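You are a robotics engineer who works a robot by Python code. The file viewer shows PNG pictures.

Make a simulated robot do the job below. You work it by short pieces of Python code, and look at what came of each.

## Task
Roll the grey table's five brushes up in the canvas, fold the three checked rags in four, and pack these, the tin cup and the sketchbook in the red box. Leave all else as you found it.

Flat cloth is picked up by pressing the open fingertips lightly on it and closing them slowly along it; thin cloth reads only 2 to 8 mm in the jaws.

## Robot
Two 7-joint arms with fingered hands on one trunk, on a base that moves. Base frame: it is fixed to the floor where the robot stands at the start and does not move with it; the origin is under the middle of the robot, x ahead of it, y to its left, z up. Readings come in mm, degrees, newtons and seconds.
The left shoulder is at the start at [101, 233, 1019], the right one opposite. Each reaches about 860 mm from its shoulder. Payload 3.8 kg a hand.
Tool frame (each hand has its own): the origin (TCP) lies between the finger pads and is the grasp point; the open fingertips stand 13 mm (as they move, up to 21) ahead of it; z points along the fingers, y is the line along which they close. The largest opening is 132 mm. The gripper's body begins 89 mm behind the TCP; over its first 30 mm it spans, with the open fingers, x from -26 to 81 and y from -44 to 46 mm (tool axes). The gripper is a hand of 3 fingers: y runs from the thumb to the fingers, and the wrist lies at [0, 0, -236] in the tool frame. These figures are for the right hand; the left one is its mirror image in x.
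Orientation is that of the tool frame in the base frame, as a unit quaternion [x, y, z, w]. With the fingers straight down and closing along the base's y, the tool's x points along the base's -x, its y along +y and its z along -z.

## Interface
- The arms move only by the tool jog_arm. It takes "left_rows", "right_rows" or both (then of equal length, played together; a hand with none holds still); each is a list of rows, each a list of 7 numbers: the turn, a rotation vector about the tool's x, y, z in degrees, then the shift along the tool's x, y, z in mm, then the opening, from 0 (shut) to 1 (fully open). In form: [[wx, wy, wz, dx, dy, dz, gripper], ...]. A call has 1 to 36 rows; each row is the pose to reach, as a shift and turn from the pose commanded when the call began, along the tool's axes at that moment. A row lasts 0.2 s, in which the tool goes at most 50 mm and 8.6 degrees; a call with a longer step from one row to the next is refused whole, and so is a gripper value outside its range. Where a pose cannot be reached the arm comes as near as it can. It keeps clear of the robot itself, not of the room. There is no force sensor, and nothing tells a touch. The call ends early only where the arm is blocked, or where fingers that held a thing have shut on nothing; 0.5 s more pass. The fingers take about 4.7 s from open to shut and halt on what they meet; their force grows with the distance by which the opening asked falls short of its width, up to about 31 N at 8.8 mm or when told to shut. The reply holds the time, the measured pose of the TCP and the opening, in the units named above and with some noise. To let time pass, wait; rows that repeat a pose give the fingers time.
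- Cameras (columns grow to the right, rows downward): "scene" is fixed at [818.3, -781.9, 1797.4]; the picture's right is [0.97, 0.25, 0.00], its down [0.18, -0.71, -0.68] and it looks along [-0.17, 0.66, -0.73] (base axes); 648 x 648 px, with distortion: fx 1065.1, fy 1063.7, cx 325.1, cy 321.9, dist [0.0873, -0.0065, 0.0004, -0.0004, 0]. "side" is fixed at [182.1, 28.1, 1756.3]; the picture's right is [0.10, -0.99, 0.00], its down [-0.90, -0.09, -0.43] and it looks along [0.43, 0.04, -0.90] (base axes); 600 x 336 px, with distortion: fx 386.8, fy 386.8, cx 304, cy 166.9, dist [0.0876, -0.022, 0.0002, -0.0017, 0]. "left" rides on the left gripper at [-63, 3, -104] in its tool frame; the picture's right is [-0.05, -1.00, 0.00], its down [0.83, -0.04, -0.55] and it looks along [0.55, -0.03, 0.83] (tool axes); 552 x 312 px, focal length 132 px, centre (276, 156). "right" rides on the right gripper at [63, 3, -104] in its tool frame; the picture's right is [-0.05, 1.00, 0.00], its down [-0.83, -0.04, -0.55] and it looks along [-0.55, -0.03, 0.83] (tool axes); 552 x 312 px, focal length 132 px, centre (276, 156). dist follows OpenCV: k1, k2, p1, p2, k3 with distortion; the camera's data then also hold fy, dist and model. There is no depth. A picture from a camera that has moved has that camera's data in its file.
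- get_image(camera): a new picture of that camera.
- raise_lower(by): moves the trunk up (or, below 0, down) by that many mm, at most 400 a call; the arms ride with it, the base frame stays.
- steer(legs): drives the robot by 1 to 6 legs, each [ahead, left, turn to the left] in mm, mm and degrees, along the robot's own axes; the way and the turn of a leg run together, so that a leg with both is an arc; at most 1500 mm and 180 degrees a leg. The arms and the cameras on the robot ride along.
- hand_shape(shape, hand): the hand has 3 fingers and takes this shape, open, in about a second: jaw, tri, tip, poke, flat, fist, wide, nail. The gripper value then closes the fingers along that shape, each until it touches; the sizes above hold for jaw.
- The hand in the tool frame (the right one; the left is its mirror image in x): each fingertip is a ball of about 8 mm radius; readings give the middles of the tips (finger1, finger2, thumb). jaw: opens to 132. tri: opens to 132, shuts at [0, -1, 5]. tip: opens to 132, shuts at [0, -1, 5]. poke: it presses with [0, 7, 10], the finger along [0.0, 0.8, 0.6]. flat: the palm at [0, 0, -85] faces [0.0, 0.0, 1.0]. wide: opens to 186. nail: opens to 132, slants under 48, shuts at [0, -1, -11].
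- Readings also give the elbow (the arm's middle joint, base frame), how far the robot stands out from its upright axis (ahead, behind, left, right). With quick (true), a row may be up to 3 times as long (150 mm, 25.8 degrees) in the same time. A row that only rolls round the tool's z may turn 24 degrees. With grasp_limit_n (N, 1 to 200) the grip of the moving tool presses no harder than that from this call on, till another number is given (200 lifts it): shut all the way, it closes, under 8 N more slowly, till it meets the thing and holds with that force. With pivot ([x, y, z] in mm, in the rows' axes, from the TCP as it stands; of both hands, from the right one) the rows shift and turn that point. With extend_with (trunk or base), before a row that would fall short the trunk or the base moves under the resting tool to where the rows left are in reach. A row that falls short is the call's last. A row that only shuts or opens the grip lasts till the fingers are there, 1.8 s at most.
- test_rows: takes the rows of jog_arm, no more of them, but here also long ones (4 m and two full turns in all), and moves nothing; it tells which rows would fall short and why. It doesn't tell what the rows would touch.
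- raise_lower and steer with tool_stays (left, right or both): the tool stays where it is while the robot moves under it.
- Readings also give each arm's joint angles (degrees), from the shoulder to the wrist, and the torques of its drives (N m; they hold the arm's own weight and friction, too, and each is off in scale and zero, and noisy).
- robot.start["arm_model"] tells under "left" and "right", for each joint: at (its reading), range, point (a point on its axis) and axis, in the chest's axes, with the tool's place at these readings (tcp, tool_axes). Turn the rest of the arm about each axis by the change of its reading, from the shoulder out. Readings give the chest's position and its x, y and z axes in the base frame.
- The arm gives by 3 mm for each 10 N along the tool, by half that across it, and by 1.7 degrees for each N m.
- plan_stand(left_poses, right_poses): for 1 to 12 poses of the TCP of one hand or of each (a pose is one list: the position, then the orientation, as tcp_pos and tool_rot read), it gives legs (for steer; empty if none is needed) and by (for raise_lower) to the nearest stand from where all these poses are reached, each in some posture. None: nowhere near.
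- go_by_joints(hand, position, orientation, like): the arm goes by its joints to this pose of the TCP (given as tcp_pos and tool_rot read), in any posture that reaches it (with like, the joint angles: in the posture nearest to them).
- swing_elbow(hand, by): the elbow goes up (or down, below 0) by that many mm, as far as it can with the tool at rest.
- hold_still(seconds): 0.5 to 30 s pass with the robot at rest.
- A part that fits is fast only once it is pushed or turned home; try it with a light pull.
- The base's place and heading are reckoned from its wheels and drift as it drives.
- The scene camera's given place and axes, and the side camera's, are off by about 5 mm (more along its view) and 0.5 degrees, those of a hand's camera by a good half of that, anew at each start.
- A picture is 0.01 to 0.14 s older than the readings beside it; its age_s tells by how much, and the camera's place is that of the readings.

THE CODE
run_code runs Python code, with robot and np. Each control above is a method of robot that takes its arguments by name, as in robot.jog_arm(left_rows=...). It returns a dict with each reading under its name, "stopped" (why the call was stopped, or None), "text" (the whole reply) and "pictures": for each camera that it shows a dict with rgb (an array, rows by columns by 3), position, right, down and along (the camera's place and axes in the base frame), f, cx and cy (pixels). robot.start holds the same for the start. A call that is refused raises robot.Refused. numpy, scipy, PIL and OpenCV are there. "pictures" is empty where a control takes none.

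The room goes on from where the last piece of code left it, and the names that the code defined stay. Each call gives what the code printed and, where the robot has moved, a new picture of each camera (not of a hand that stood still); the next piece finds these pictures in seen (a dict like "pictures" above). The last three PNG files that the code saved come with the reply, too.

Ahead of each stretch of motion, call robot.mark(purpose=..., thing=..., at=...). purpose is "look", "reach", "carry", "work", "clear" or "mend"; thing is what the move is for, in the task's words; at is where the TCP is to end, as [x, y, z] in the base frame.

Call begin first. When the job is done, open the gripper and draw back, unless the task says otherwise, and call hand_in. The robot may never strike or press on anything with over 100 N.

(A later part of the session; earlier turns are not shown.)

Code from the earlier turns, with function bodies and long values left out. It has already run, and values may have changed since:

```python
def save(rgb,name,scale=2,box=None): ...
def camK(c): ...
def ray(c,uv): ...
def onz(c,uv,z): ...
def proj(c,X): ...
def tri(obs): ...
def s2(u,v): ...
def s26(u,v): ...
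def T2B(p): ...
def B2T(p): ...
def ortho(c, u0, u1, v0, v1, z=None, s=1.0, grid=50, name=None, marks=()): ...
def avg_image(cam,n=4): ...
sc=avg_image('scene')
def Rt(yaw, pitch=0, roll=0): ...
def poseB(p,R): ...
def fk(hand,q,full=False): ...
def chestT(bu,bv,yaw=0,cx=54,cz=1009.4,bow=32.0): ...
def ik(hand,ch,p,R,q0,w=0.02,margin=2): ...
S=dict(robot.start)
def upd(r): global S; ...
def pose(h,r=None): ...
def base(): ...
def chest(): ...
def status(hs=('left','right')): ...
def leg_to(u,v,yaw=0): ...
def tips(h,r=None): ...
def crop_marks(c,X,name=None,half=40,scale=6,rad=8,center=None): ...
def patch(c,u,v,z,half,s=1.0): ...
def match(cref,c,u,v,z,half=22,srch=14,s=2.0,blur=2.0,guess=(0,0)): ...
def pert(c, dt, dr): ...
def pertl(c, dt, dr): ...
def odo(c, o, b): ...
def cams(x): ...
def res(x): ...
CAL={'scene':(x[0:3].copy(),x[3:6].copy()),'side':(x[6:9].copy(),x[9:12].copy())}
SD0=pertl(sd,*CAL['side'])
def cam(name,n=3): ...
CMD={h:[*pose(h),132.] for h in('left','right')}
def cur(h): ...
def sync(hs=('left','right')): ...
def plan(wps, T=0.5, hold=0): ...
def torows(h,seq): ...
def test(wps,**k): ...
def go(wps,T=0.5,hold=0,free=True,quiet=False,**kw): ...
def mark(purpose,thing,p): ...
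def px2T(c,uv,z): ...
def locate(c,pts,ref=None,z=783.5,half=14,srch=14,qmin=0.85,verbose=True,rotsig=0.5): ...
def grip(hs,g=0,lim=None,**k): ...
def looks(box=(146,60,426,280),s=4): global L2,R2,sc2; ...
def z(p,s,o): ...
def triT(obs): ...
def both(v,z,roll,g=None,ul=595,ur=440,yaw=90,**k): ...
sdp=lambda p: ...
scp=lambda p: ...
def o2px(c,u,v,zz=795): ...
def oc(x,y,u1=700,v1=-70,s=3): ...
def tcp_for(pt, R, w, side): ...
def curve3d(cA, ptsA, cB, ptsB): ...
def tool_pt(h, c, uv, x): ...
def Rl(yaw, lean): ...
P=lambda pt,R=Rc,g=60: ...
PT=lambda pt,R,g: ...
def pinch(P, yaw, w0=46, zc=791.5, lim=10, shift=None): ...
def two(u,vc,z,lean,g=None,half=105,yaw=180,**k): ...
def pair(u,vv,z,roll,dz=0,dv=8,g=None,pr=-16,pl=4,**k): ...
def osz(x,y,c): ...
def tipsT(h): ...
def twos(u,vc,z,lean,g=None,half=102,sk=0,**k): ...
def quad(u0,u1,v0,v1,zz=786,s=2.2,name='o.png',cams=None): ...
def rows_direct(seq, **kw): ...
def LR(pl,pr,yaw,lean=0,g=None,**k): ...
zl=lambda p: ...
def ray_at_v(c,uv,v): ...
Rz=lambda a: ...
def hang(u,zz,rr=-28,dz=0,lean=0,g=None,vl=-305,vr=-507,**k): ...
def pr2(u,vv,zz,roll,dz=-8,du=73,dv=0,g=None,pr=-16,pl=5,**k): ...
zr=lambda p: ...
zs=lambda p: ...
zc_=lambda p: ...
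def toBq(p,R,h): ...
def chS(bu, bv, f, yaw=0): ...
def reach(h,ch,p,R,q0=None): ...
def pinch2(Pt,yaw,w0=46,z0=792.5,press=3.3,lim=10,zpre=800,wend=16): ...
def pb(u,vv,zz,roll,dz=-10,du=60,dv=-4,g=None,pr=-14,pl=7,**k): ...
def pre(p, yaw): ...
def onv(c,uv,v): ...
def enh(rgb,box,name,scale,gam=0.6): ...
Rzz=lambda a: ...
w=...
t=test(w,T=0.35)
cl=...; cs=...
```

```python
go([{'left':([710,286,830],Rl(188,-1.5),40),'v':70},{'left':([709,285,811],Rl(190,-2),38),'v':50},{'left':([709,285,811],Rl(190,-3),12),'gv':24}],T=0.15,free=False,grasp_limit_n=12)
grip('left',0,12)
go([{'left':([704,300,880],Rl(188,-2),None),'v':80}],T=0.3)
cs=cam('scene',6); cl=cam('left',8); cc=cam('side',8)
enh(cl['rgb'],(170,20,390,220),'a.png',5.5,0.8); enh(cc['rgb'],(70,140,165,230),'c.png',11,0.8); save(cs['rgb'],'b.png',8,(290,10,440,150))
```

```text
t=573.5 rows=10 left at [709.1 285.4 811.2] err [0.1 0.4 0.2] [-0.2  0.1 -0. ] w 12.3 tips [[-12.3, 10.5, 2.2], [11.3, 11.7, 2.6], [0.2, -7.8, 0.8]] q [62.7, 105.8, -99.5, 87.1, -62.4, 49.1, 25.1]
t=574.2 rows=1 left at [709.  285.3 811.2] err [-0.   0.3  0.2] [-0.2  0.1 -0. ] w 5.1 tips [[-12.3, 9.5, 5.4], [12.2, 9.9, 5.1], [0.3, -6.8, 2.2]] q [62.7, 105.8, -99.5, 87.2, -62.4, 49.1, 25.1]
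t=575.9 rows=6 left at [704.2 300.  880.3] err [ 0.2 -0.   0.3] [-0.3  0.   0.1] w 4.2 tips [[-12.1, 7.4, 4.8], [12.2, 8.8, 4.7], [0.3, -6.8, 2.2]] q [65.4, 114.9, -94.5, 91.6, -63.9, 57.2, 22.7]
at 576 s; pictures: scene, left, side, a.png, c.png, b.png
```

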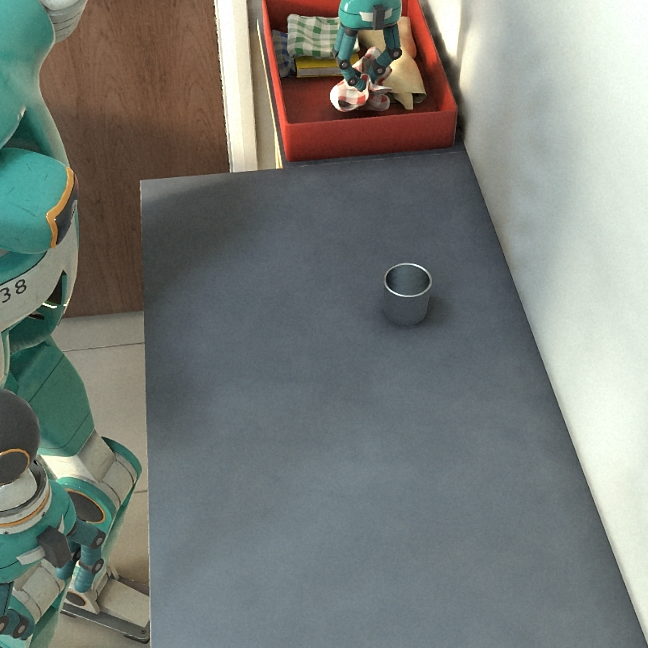

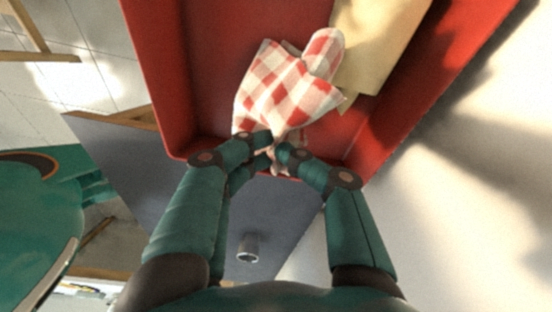

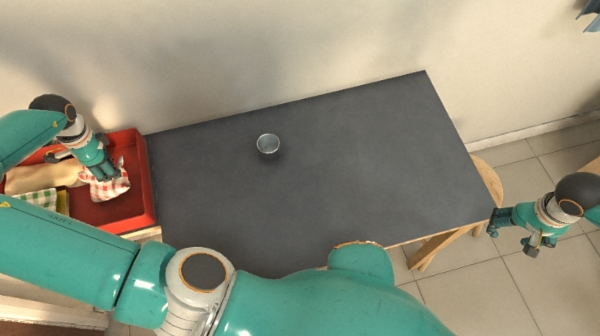

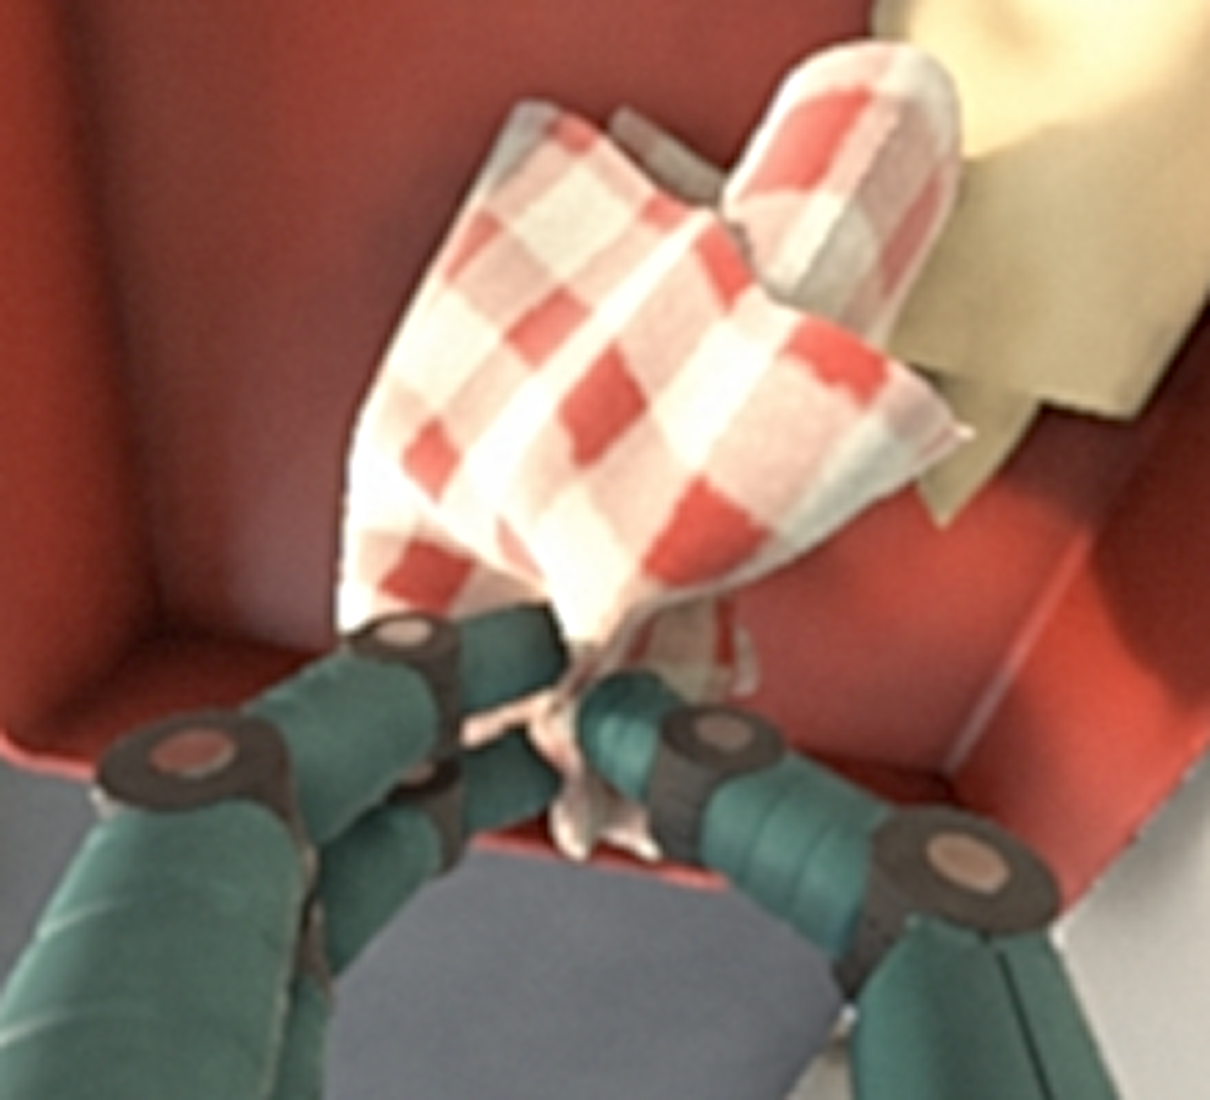

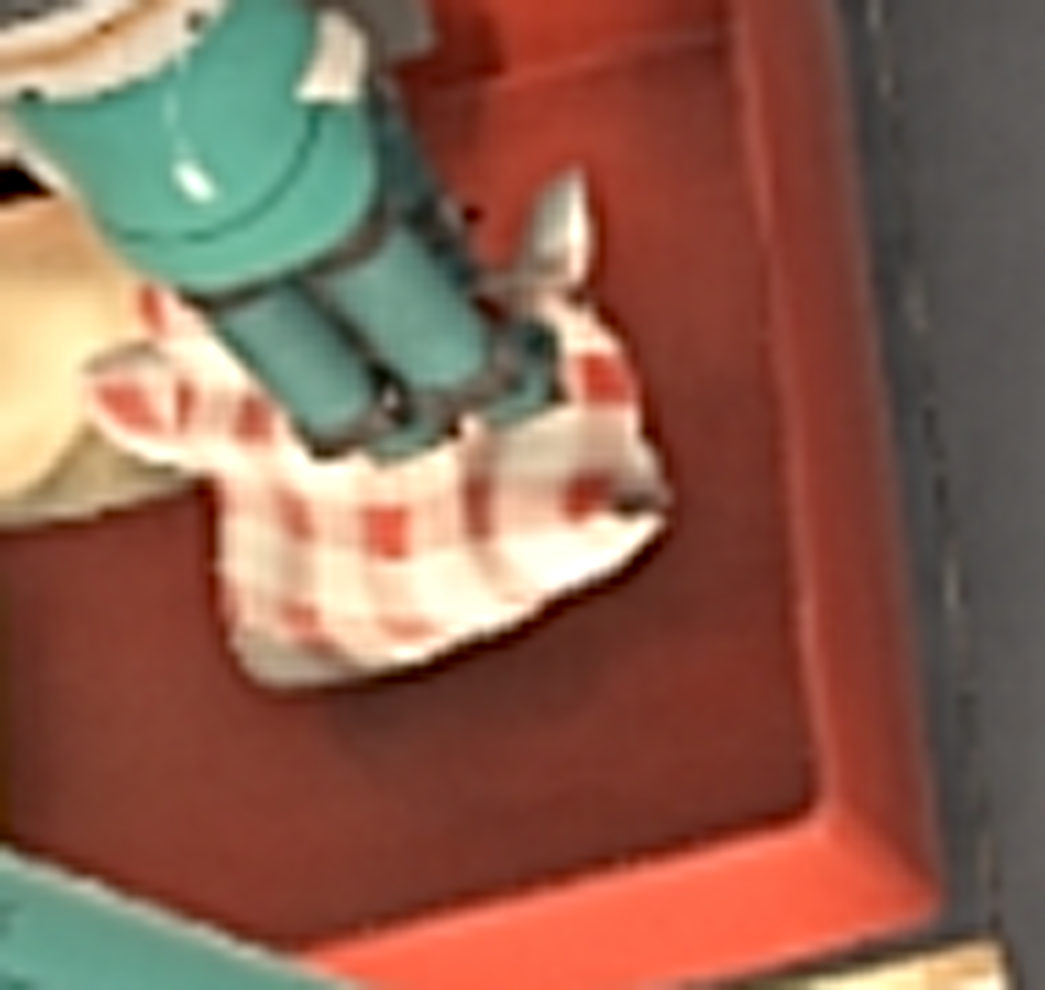

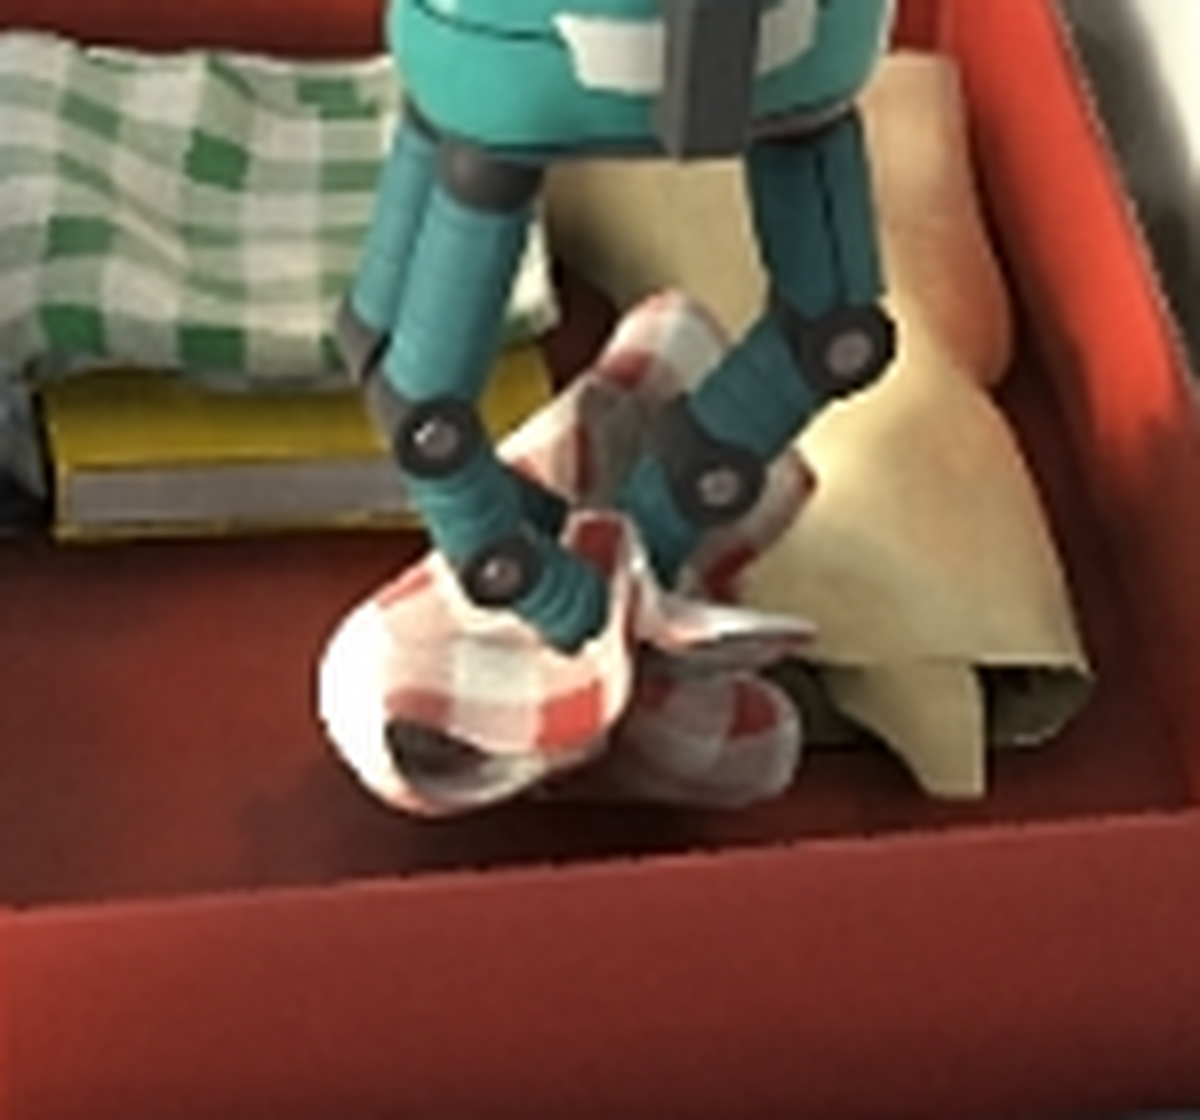

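```python
w=[{'left':([690,310,980],Rl(182,-2),None),'v':130},{'left':([670,290,1090],Rl(172,-2),None),'v':180},{'left':([620,40,1085],Rl(125,-2),None),'v':220},{'left':([560,-190,1030],Rl(90,-2),None),'v':220}]
t=test(w,T=0.6); print(t['text'][:400])
if 'every row' in t['text']:
    mark('mend','red rag',[560,-190,1030])
    go(w,T=0.6)
    cs=cam('scene',6); cl=cam('left',6); cc=cam('side',6); cr=cam('right',4)
    save(cs['rgb'],'b.png',5,(220,200,420,440)); save(cl['rgb'],'a.png',4,(150,20,450,240))
```

```text
22 rows: every row is in reach
left fingertips at the last pose, as now bent (base frame): [[603.0, 50.0, 1030.0], [580.0, 42.0, 1030.0], [597.0, 31.0, 1032.0]]
every row is in reach
left fingertips at the last pose, as now bent (base frame): [[603.0, 50.0, 1030.0], [580.0, 42.0, 1030.0], [597.0, 31.0, 1032.0]]
t=581.0 rows=22 left at [ 560.4 -190.4 1029.2] err [ 0.4 -0.4 -0.8] [0.4 0.1 0.3] w 4.2 tips [[-12.1, 7.4, 4.8], [12.2, 8.8, 4.7], [0.3, -6.8, 2.2]] q [93.6, 60.1, -63.5, 112.4, -79.2, 98.4, 16.7]
at 582 s; pictures: scene, left, side, b.png, a.png
```

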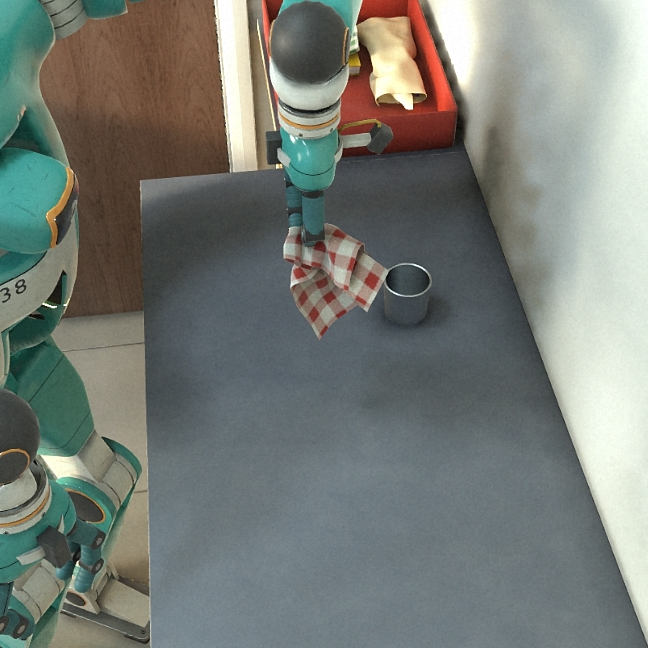

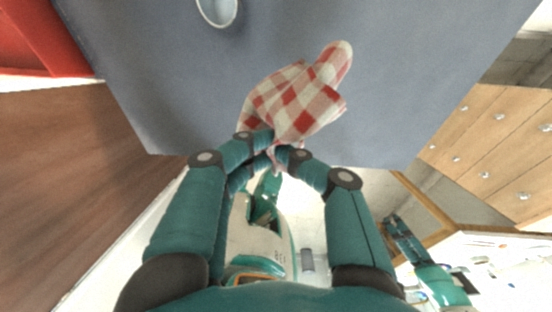

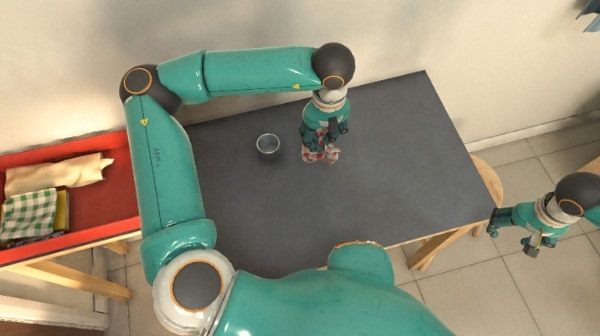

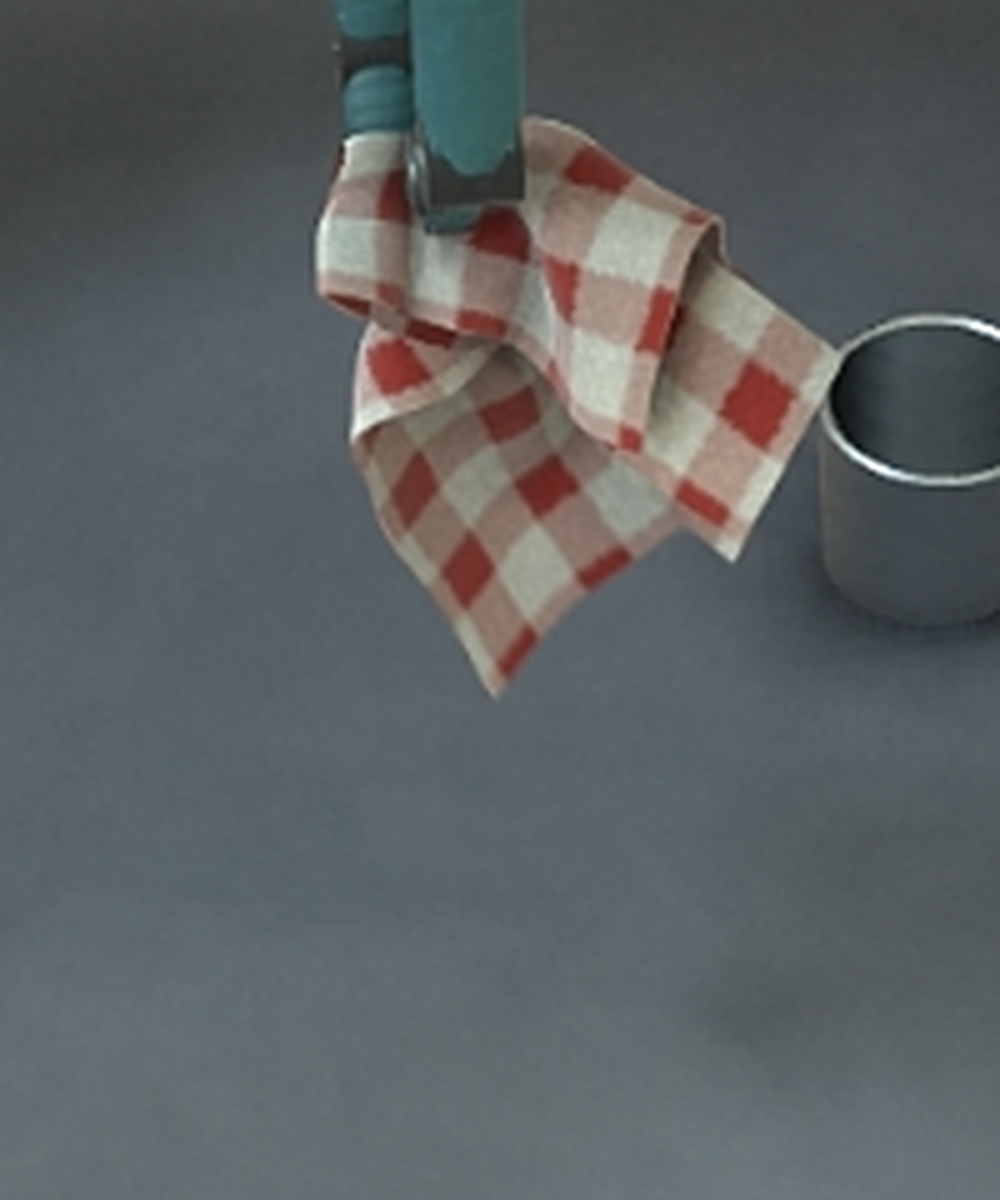

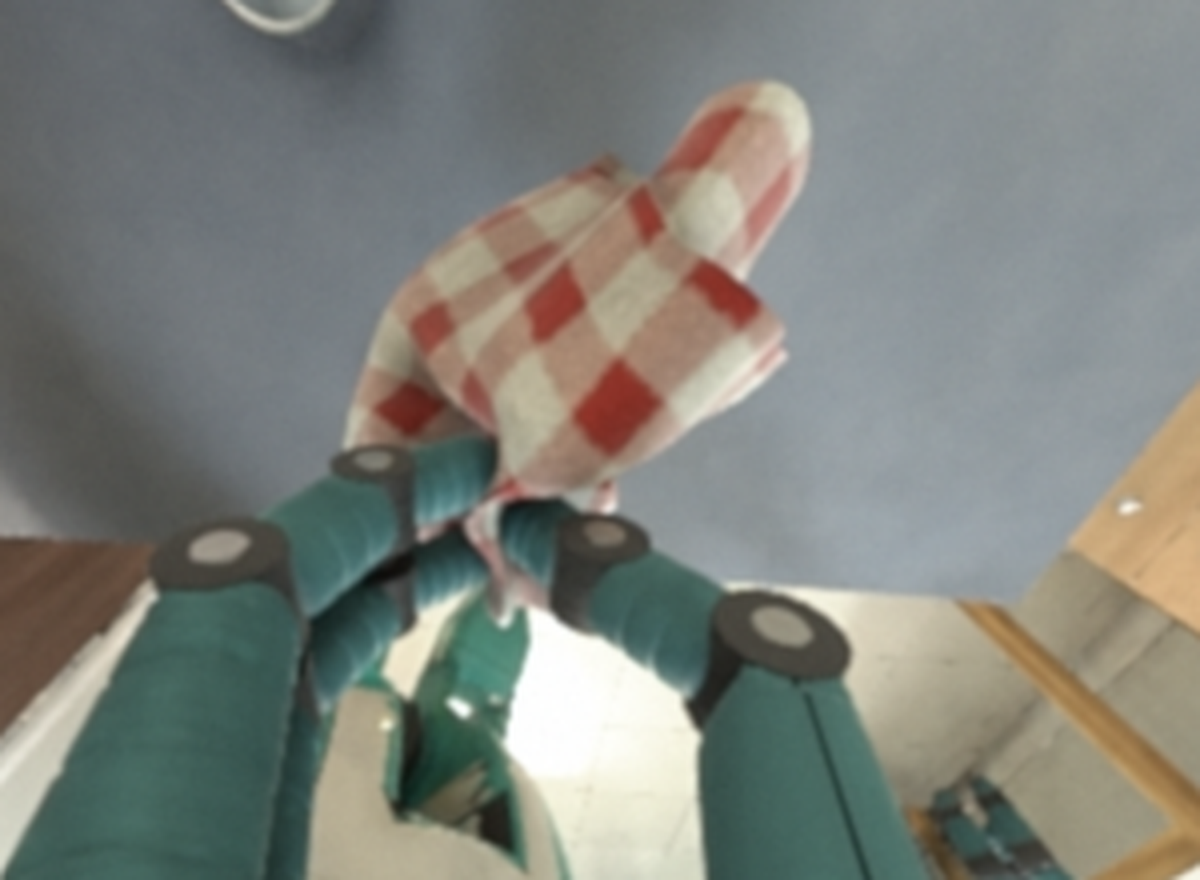

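```python
status()
cc=cam('scene',3); cs=cam('side',3); cl=cam('left',2); cr=cam('right',2)
save(cc['rgb'],'a.png',2)
save(cs['rgb'],'b.png',2)
save(cr['rgb'],'c.png',2)
import inspect
```

```text
t 581.0 base [143.2 -95.3 -32.5] chest [ 136.9  -92.2 1176. ] bow 9.7 [-472.0, 9.0]
left [ 566.2 -187.9 1034.5] y [-0.0, 1.0, 0.04] z [-0.0, 0.04, -1.0] w 4.2 q [93.6, 60.1, -63.5, 112.4, -79.2, 98.4, 16.7] tips [[-12.1, 7.4, 4.8], [12.2, 8.8, 4.7], [0.3, -6.8, 2.2]]
right [ 285.3 -527.4  930.5] y [0.67, 0.74, -0.0] z [-0.0, -0.0, -1.0] w 41.8 q [92.9, 87.7, -90.2, 129.1, 92.7, -71.9, -20.5] tips [[12.2, 30.0, 5.8], [-12.7, 29.2, 5.3], [0.4, -30.5, 4.0]]
at 582 s; pictures: a.png, b.png, c.png
```

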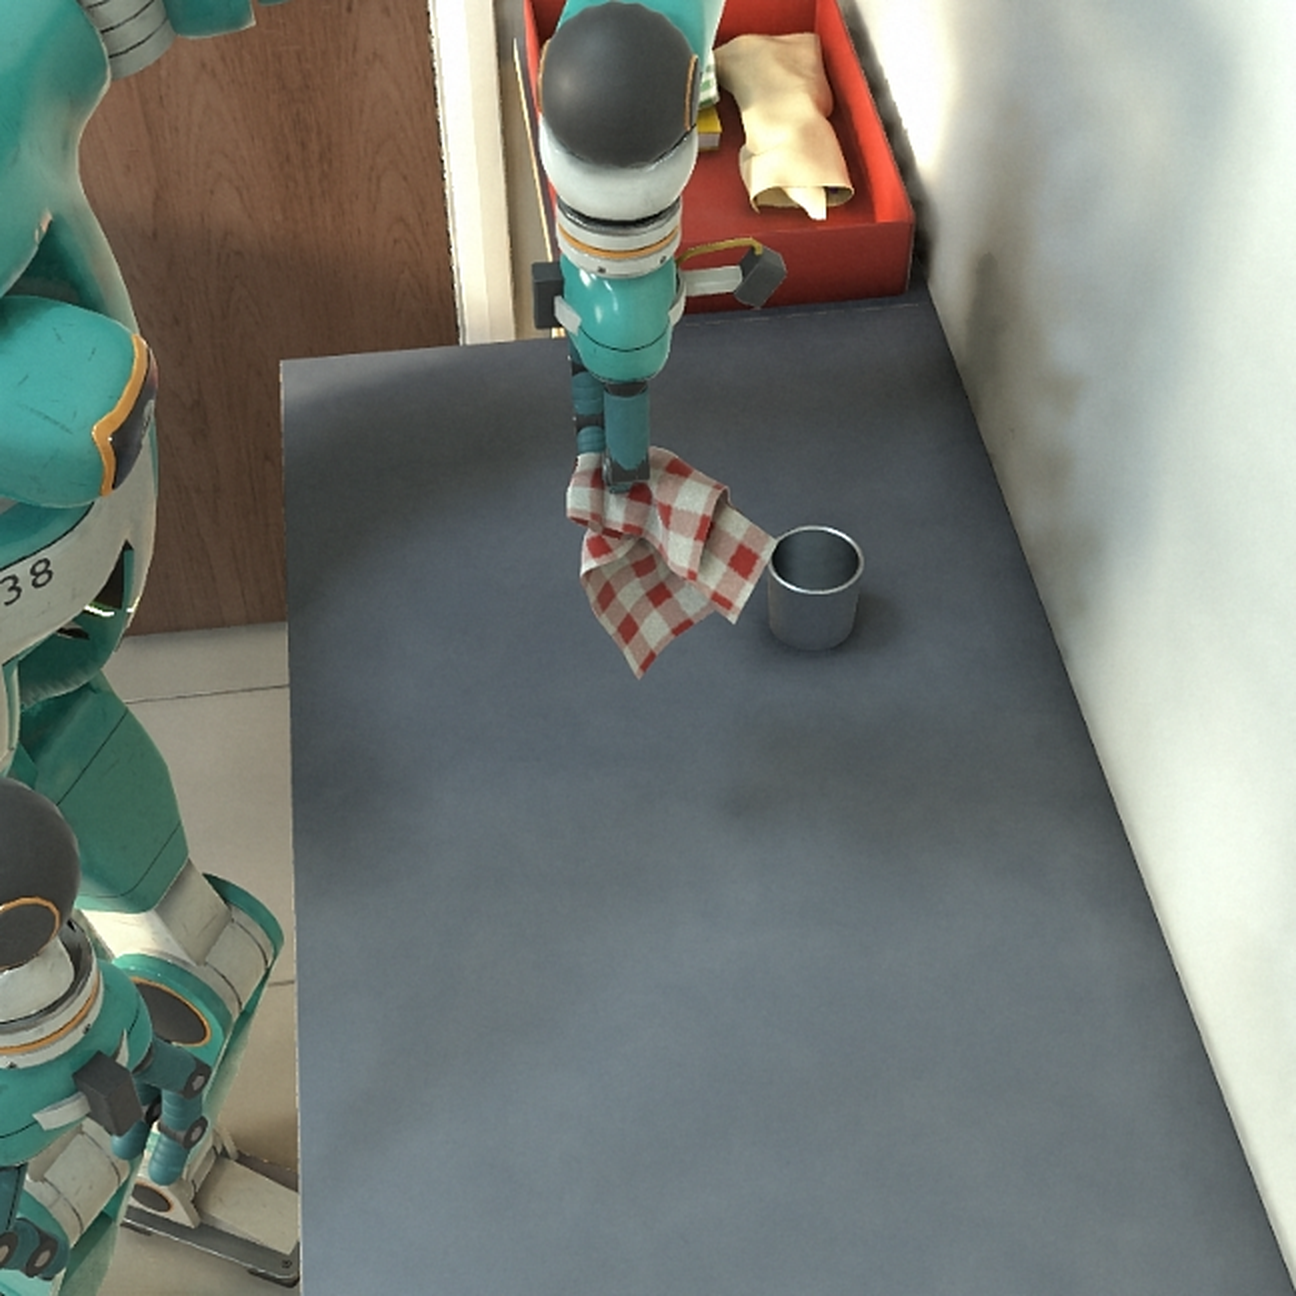

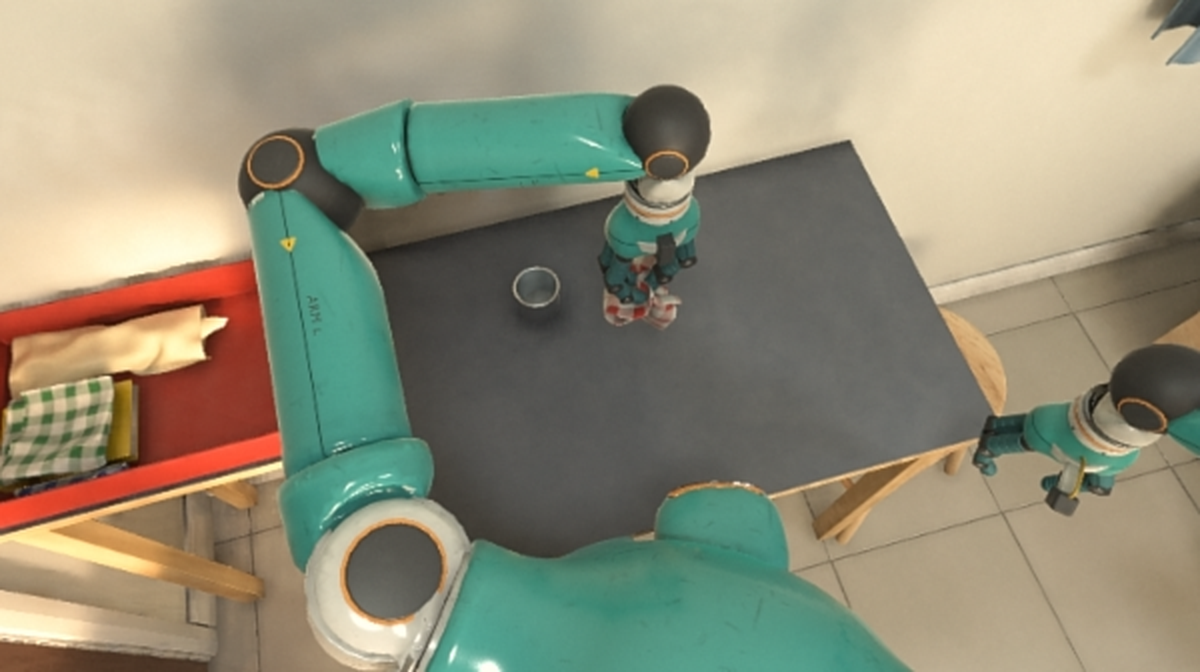

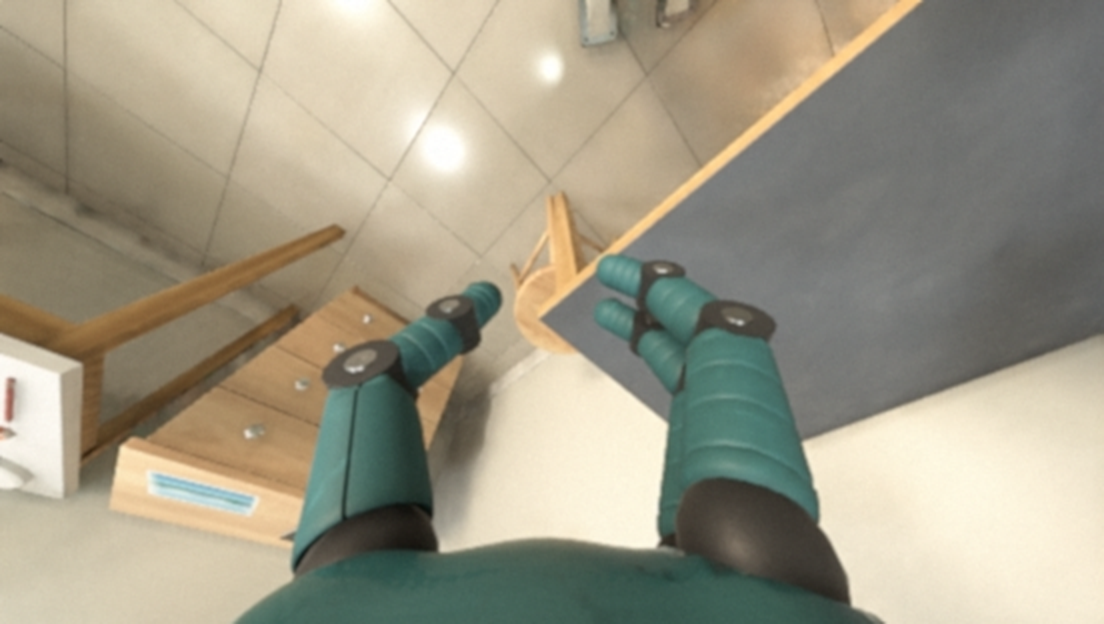

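```python
enh(cc['rgb'],(260,200,410,350),'a.png',7,1.0)
enh(cs['rgb'],(285,115,365,180),'b.png',12,0.8)
save(cl['rgb'],'c.png',2.4)
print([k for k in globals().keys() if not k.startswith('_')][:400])
```

```text
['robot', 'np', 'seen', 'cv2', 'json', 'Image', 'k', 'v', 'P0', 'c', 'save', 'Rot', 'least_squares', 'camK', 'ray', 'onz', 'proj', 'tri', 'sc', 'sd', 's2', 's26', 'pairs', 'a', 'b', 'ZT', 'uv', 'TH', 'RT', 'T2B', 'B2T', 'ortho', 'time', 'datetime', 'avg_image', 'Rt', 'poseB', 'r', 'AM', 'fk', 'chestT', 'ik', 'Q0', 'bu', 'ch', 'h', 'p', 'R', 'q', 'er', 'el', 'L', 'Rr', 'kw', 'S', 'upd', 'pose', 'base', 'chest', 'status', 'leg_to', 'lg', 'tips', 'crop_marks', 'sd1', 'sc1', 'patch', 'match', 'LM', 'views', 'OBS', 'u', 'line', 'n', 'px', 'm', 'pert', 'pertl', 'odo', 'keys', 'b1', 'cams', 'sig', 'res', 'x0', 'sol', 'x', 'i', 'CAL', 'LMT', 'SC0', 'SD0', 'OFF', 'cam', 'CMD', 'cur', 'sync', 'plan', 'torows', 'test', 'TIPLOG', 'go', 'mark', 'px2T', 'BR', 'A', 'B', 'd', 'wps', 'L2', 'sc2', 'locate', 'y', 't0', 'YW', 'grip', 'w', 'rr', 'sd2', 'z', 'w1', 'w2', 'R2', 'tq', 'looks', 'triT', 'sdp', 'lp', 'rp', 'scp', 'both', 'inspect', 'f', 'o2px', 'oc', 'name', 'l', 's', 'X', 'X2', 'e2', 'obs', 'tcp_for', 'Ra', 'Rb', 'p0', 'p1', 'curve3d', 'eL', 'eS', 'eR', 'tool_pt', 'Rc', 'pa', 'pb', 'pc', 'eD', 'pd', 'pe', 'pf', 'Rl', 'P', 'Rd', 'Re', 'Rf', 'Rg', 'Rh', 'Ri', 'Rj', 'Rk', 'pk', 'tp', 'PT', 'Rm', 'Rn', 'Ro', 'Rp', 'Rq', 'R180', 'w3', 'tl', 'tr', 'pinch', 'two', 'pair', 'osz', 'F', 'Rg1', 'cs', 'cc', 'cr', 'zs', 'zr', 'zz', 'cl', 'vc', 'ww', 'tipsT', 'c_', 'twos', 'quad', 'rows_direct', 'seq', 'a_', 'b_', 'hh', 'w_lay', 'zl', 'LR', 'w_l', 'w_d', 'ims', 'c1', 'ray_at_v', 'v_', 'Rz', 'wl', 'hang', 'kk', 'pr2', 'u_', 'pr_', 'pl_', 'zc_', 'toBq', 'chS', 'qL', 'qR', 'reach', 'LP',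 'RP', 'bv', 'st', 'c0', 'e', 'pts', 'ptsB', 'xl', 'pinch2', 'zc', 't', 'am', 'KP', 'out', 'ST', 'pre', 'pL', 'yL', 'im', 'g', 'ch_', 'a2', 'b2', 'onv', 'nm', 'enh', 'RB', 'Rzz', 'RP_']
at 582 s; pictures: a.png, b.png, c.png
```

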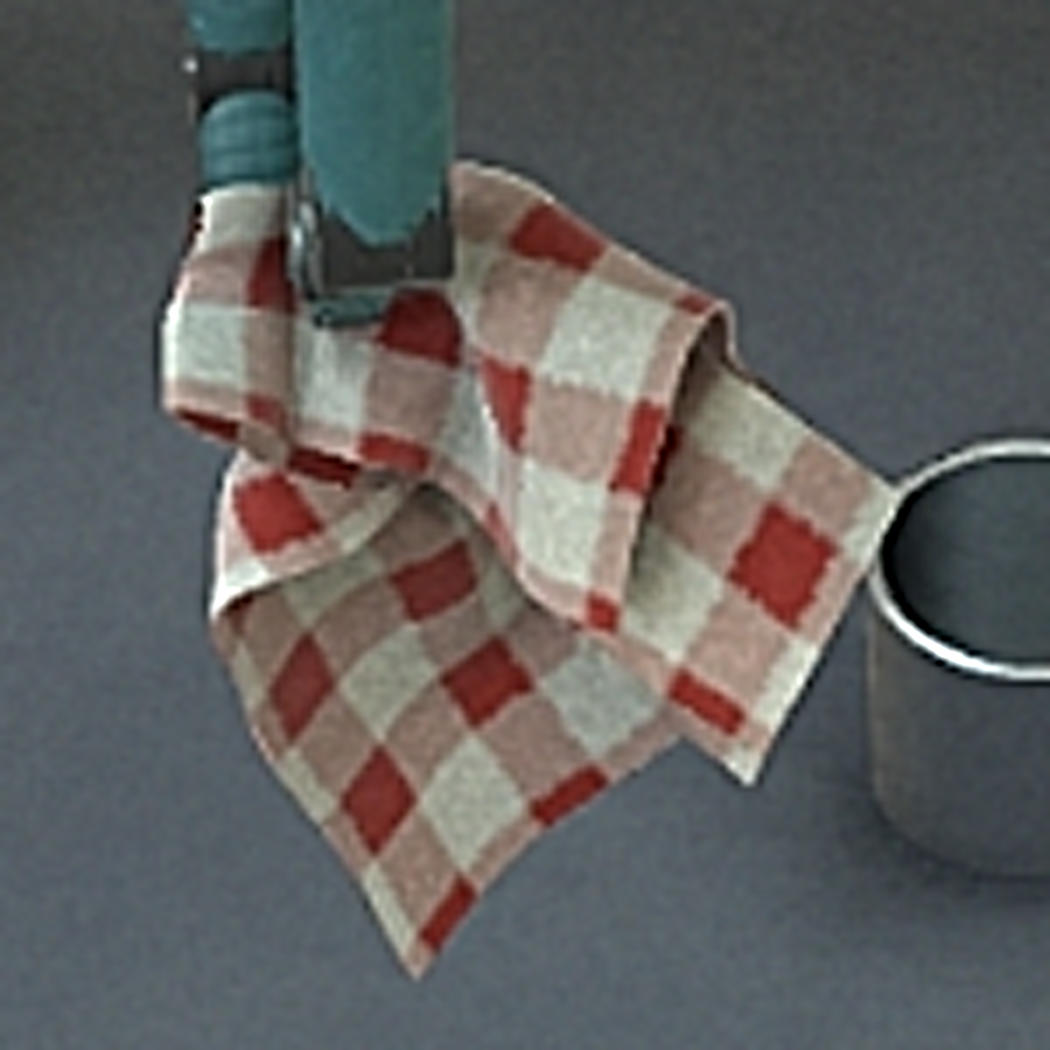

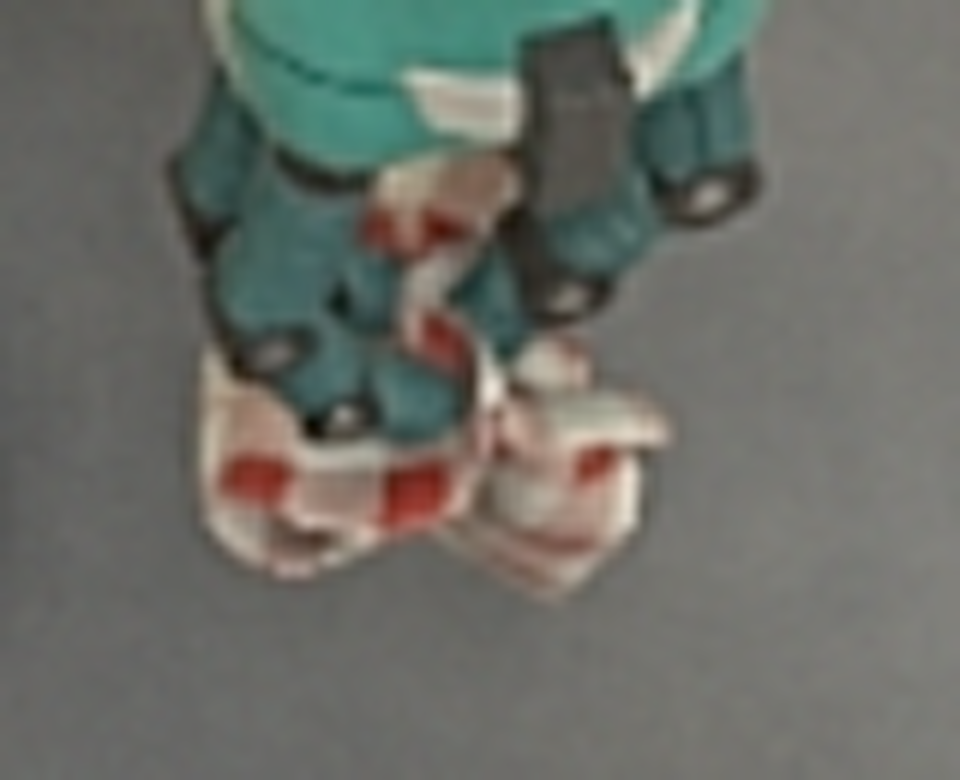

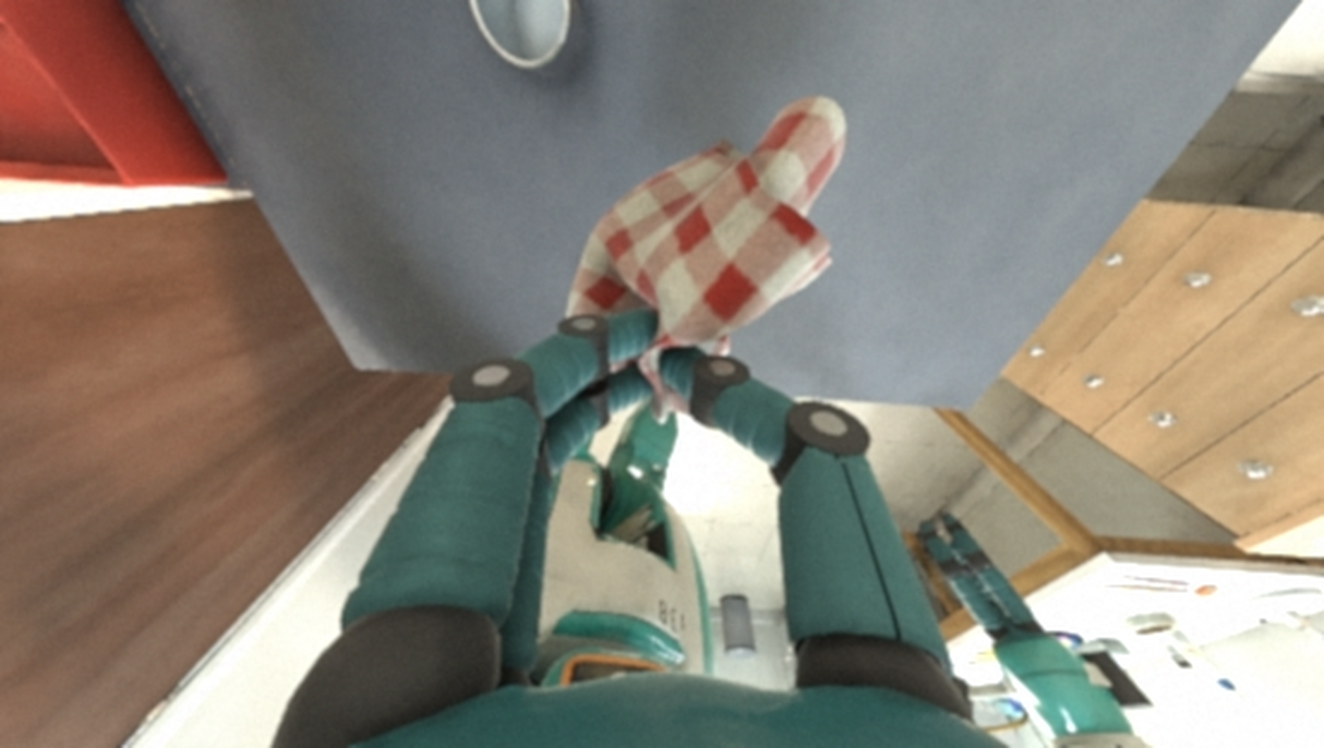

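```python
print(type(sc),sc.keys() if isinstance(sc,dict) else None)
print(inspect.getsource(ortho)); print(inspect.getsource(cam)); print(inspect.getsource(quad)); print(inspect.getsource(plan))
save(sc['rgb'],'a.png',2)
import os,glob
print(os.getcwd(),len(glob.glob('*')),sorted(glob.glob('*'))[:30])
```

```text
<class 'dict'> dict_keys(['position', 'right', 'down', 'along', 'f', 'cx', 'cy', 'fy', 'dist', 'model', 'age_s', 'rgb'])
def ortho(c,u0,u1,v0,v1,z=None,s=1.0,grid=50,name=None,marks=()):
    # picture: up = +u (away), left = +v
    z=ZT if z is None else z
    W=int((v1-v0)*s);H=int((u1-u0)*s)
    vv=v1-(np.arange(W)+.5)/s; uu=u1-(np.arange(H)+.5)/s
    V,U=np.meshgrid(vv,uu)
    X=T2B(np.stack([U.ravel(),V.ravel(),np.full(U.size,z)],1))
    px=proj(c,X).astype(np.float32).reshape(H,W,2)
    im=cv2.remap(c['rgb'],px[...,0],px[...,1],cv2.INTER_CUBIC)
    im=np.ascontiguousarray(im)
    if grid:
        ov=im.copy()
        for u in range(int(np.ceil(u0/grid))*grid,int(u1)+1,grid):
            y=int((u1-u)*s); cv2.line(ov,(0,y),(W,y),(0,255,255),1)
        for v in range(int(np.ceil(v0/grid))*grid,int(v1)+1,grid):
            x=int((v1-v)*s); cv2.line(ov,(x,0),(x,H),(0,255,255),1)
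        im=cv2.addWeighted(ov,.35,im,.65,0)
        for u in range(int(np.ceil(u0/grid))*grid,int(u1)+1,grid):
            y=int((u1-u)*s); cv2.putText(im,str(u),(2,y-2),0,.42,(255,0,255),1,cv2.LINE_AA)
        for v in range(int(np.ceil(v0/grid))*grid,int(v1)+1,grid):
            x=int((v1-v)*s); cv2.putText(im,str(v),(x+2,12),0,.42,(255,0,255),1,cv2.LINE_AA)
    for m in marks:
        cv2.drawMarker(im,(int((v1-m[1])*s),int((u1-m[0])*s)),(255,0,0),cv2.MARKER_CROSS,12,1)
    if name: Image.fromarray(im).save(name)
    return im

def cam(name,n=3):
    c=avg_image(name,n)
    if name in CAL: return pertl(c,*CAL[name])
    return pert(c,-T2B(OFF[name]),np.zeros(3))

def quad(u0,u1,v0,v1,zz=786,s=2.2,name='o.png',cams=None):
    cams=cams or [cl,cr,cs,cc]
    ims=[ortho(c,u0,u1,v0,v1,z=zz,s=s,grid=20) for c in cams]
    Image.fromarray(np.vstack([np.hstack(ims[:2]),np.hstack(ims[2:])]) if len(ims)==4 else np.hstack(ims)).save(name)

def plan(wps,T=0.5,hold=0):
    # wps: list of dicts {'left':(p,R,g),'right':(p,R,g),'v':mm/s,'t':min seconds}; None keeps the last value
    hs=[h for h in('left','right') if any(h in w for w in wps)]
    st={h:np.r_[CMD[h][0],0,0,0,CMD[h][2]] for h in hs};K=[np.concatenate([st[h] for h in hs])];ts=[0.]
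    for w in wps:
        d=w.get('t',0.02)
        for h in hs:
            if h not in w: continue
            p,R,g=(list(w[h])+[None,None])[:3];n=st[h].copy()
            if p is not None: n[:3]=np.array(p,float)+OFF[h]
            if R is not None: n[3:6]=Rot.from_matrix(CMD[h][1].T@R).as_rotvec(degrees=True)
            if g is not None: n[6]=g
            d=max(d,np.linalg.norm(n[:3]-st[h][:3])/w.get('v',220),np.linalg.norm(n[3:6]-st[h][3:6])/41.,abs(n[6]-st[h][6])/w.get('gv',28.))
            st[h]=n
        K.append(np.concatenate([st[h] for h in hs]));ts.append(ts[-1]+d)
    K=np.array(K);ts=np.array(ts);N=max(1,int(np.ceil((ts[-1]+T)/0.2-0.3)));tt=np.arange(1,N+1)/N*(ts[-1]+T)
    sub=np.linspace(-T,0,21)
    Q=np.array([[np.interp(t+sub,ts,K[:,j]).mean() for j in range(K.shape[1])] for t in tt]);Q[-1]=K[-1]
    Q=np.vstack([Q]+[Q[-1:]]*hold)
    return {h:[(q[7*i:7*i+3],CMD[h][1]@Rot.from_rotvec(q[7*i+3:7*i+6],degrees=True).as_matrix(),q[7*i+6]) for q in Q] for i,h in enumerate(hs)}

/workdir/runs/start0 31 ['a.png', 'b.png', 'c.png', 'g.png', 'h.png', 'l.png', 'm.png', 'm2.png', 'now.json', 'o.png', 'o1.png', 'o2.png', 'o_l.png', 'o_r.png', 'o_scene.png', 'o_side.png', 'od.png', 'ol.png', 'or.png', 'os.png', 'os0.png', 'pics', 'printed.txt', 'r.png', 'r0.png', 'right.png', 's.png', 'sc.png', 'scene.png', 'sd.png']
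at 582 s; pictures: a.png
```

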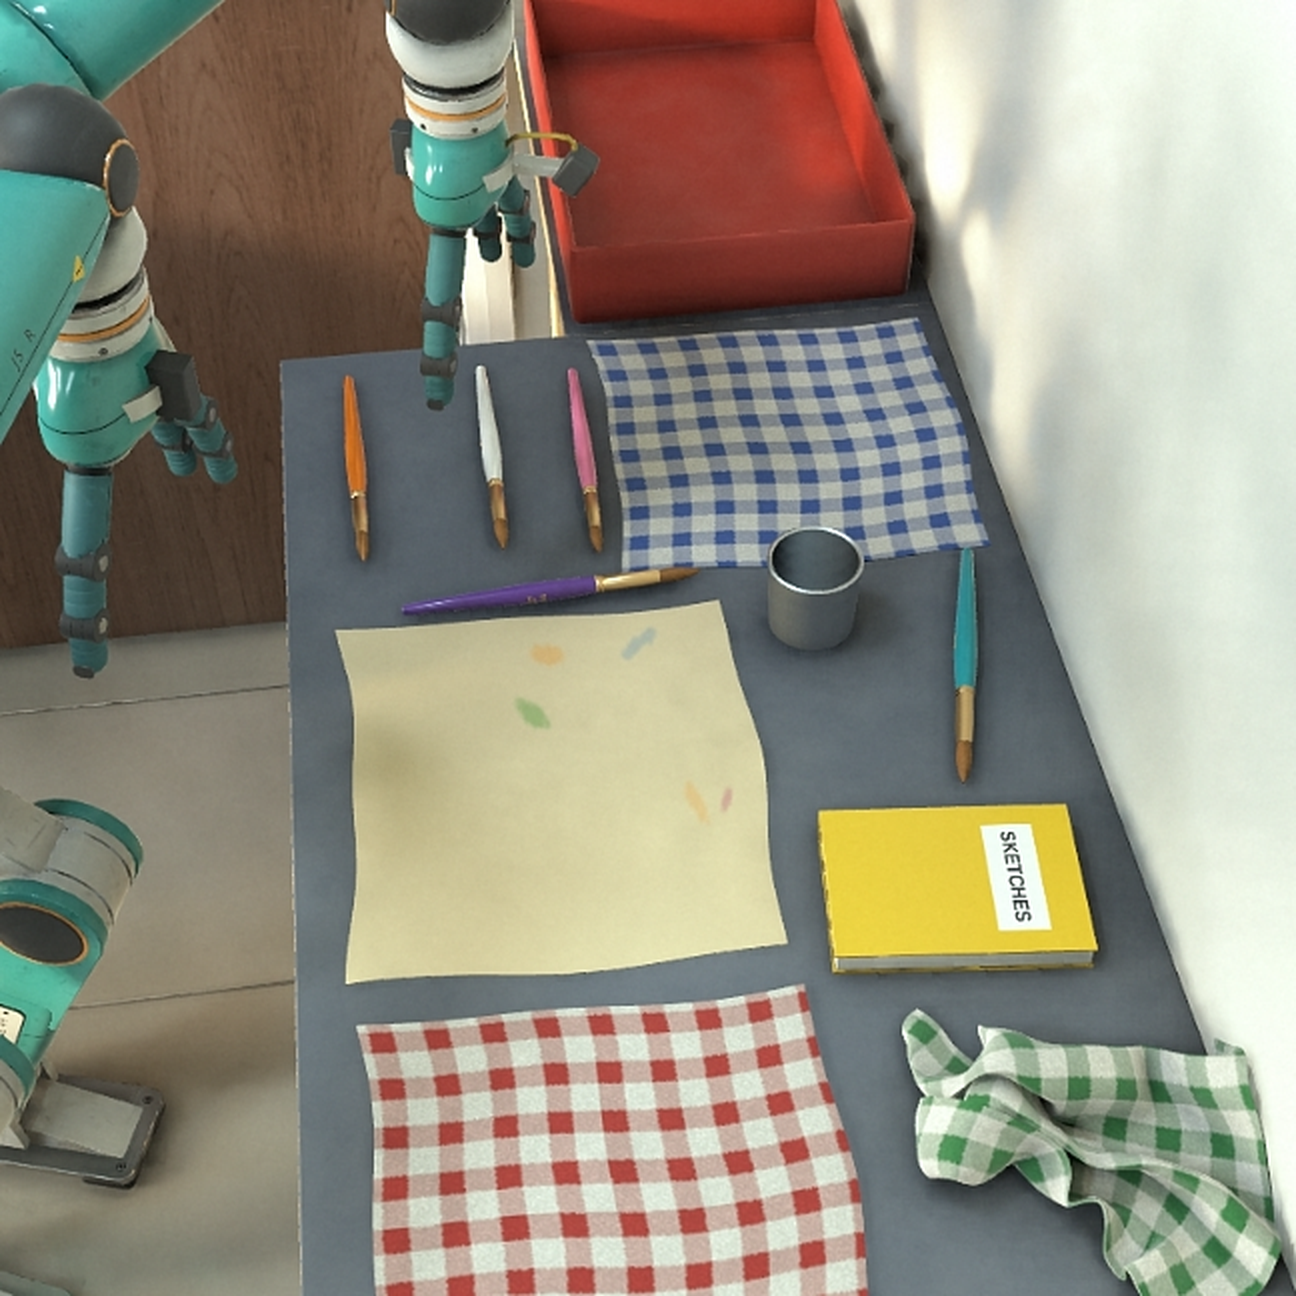

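```python
c0_=pertl(sc,*CAL['scene']) ; 
ortho(c0_,370,700,-640,-340,z=783,s=3,grid=50,name='a.png')
try:
    ortho(SD0,370,700,-640,-340,z=783,s=3,grid=50,name='b.png')
except Exception as e: print(e)
```

```text
at 582 s; pictures: a.png, b.png
```

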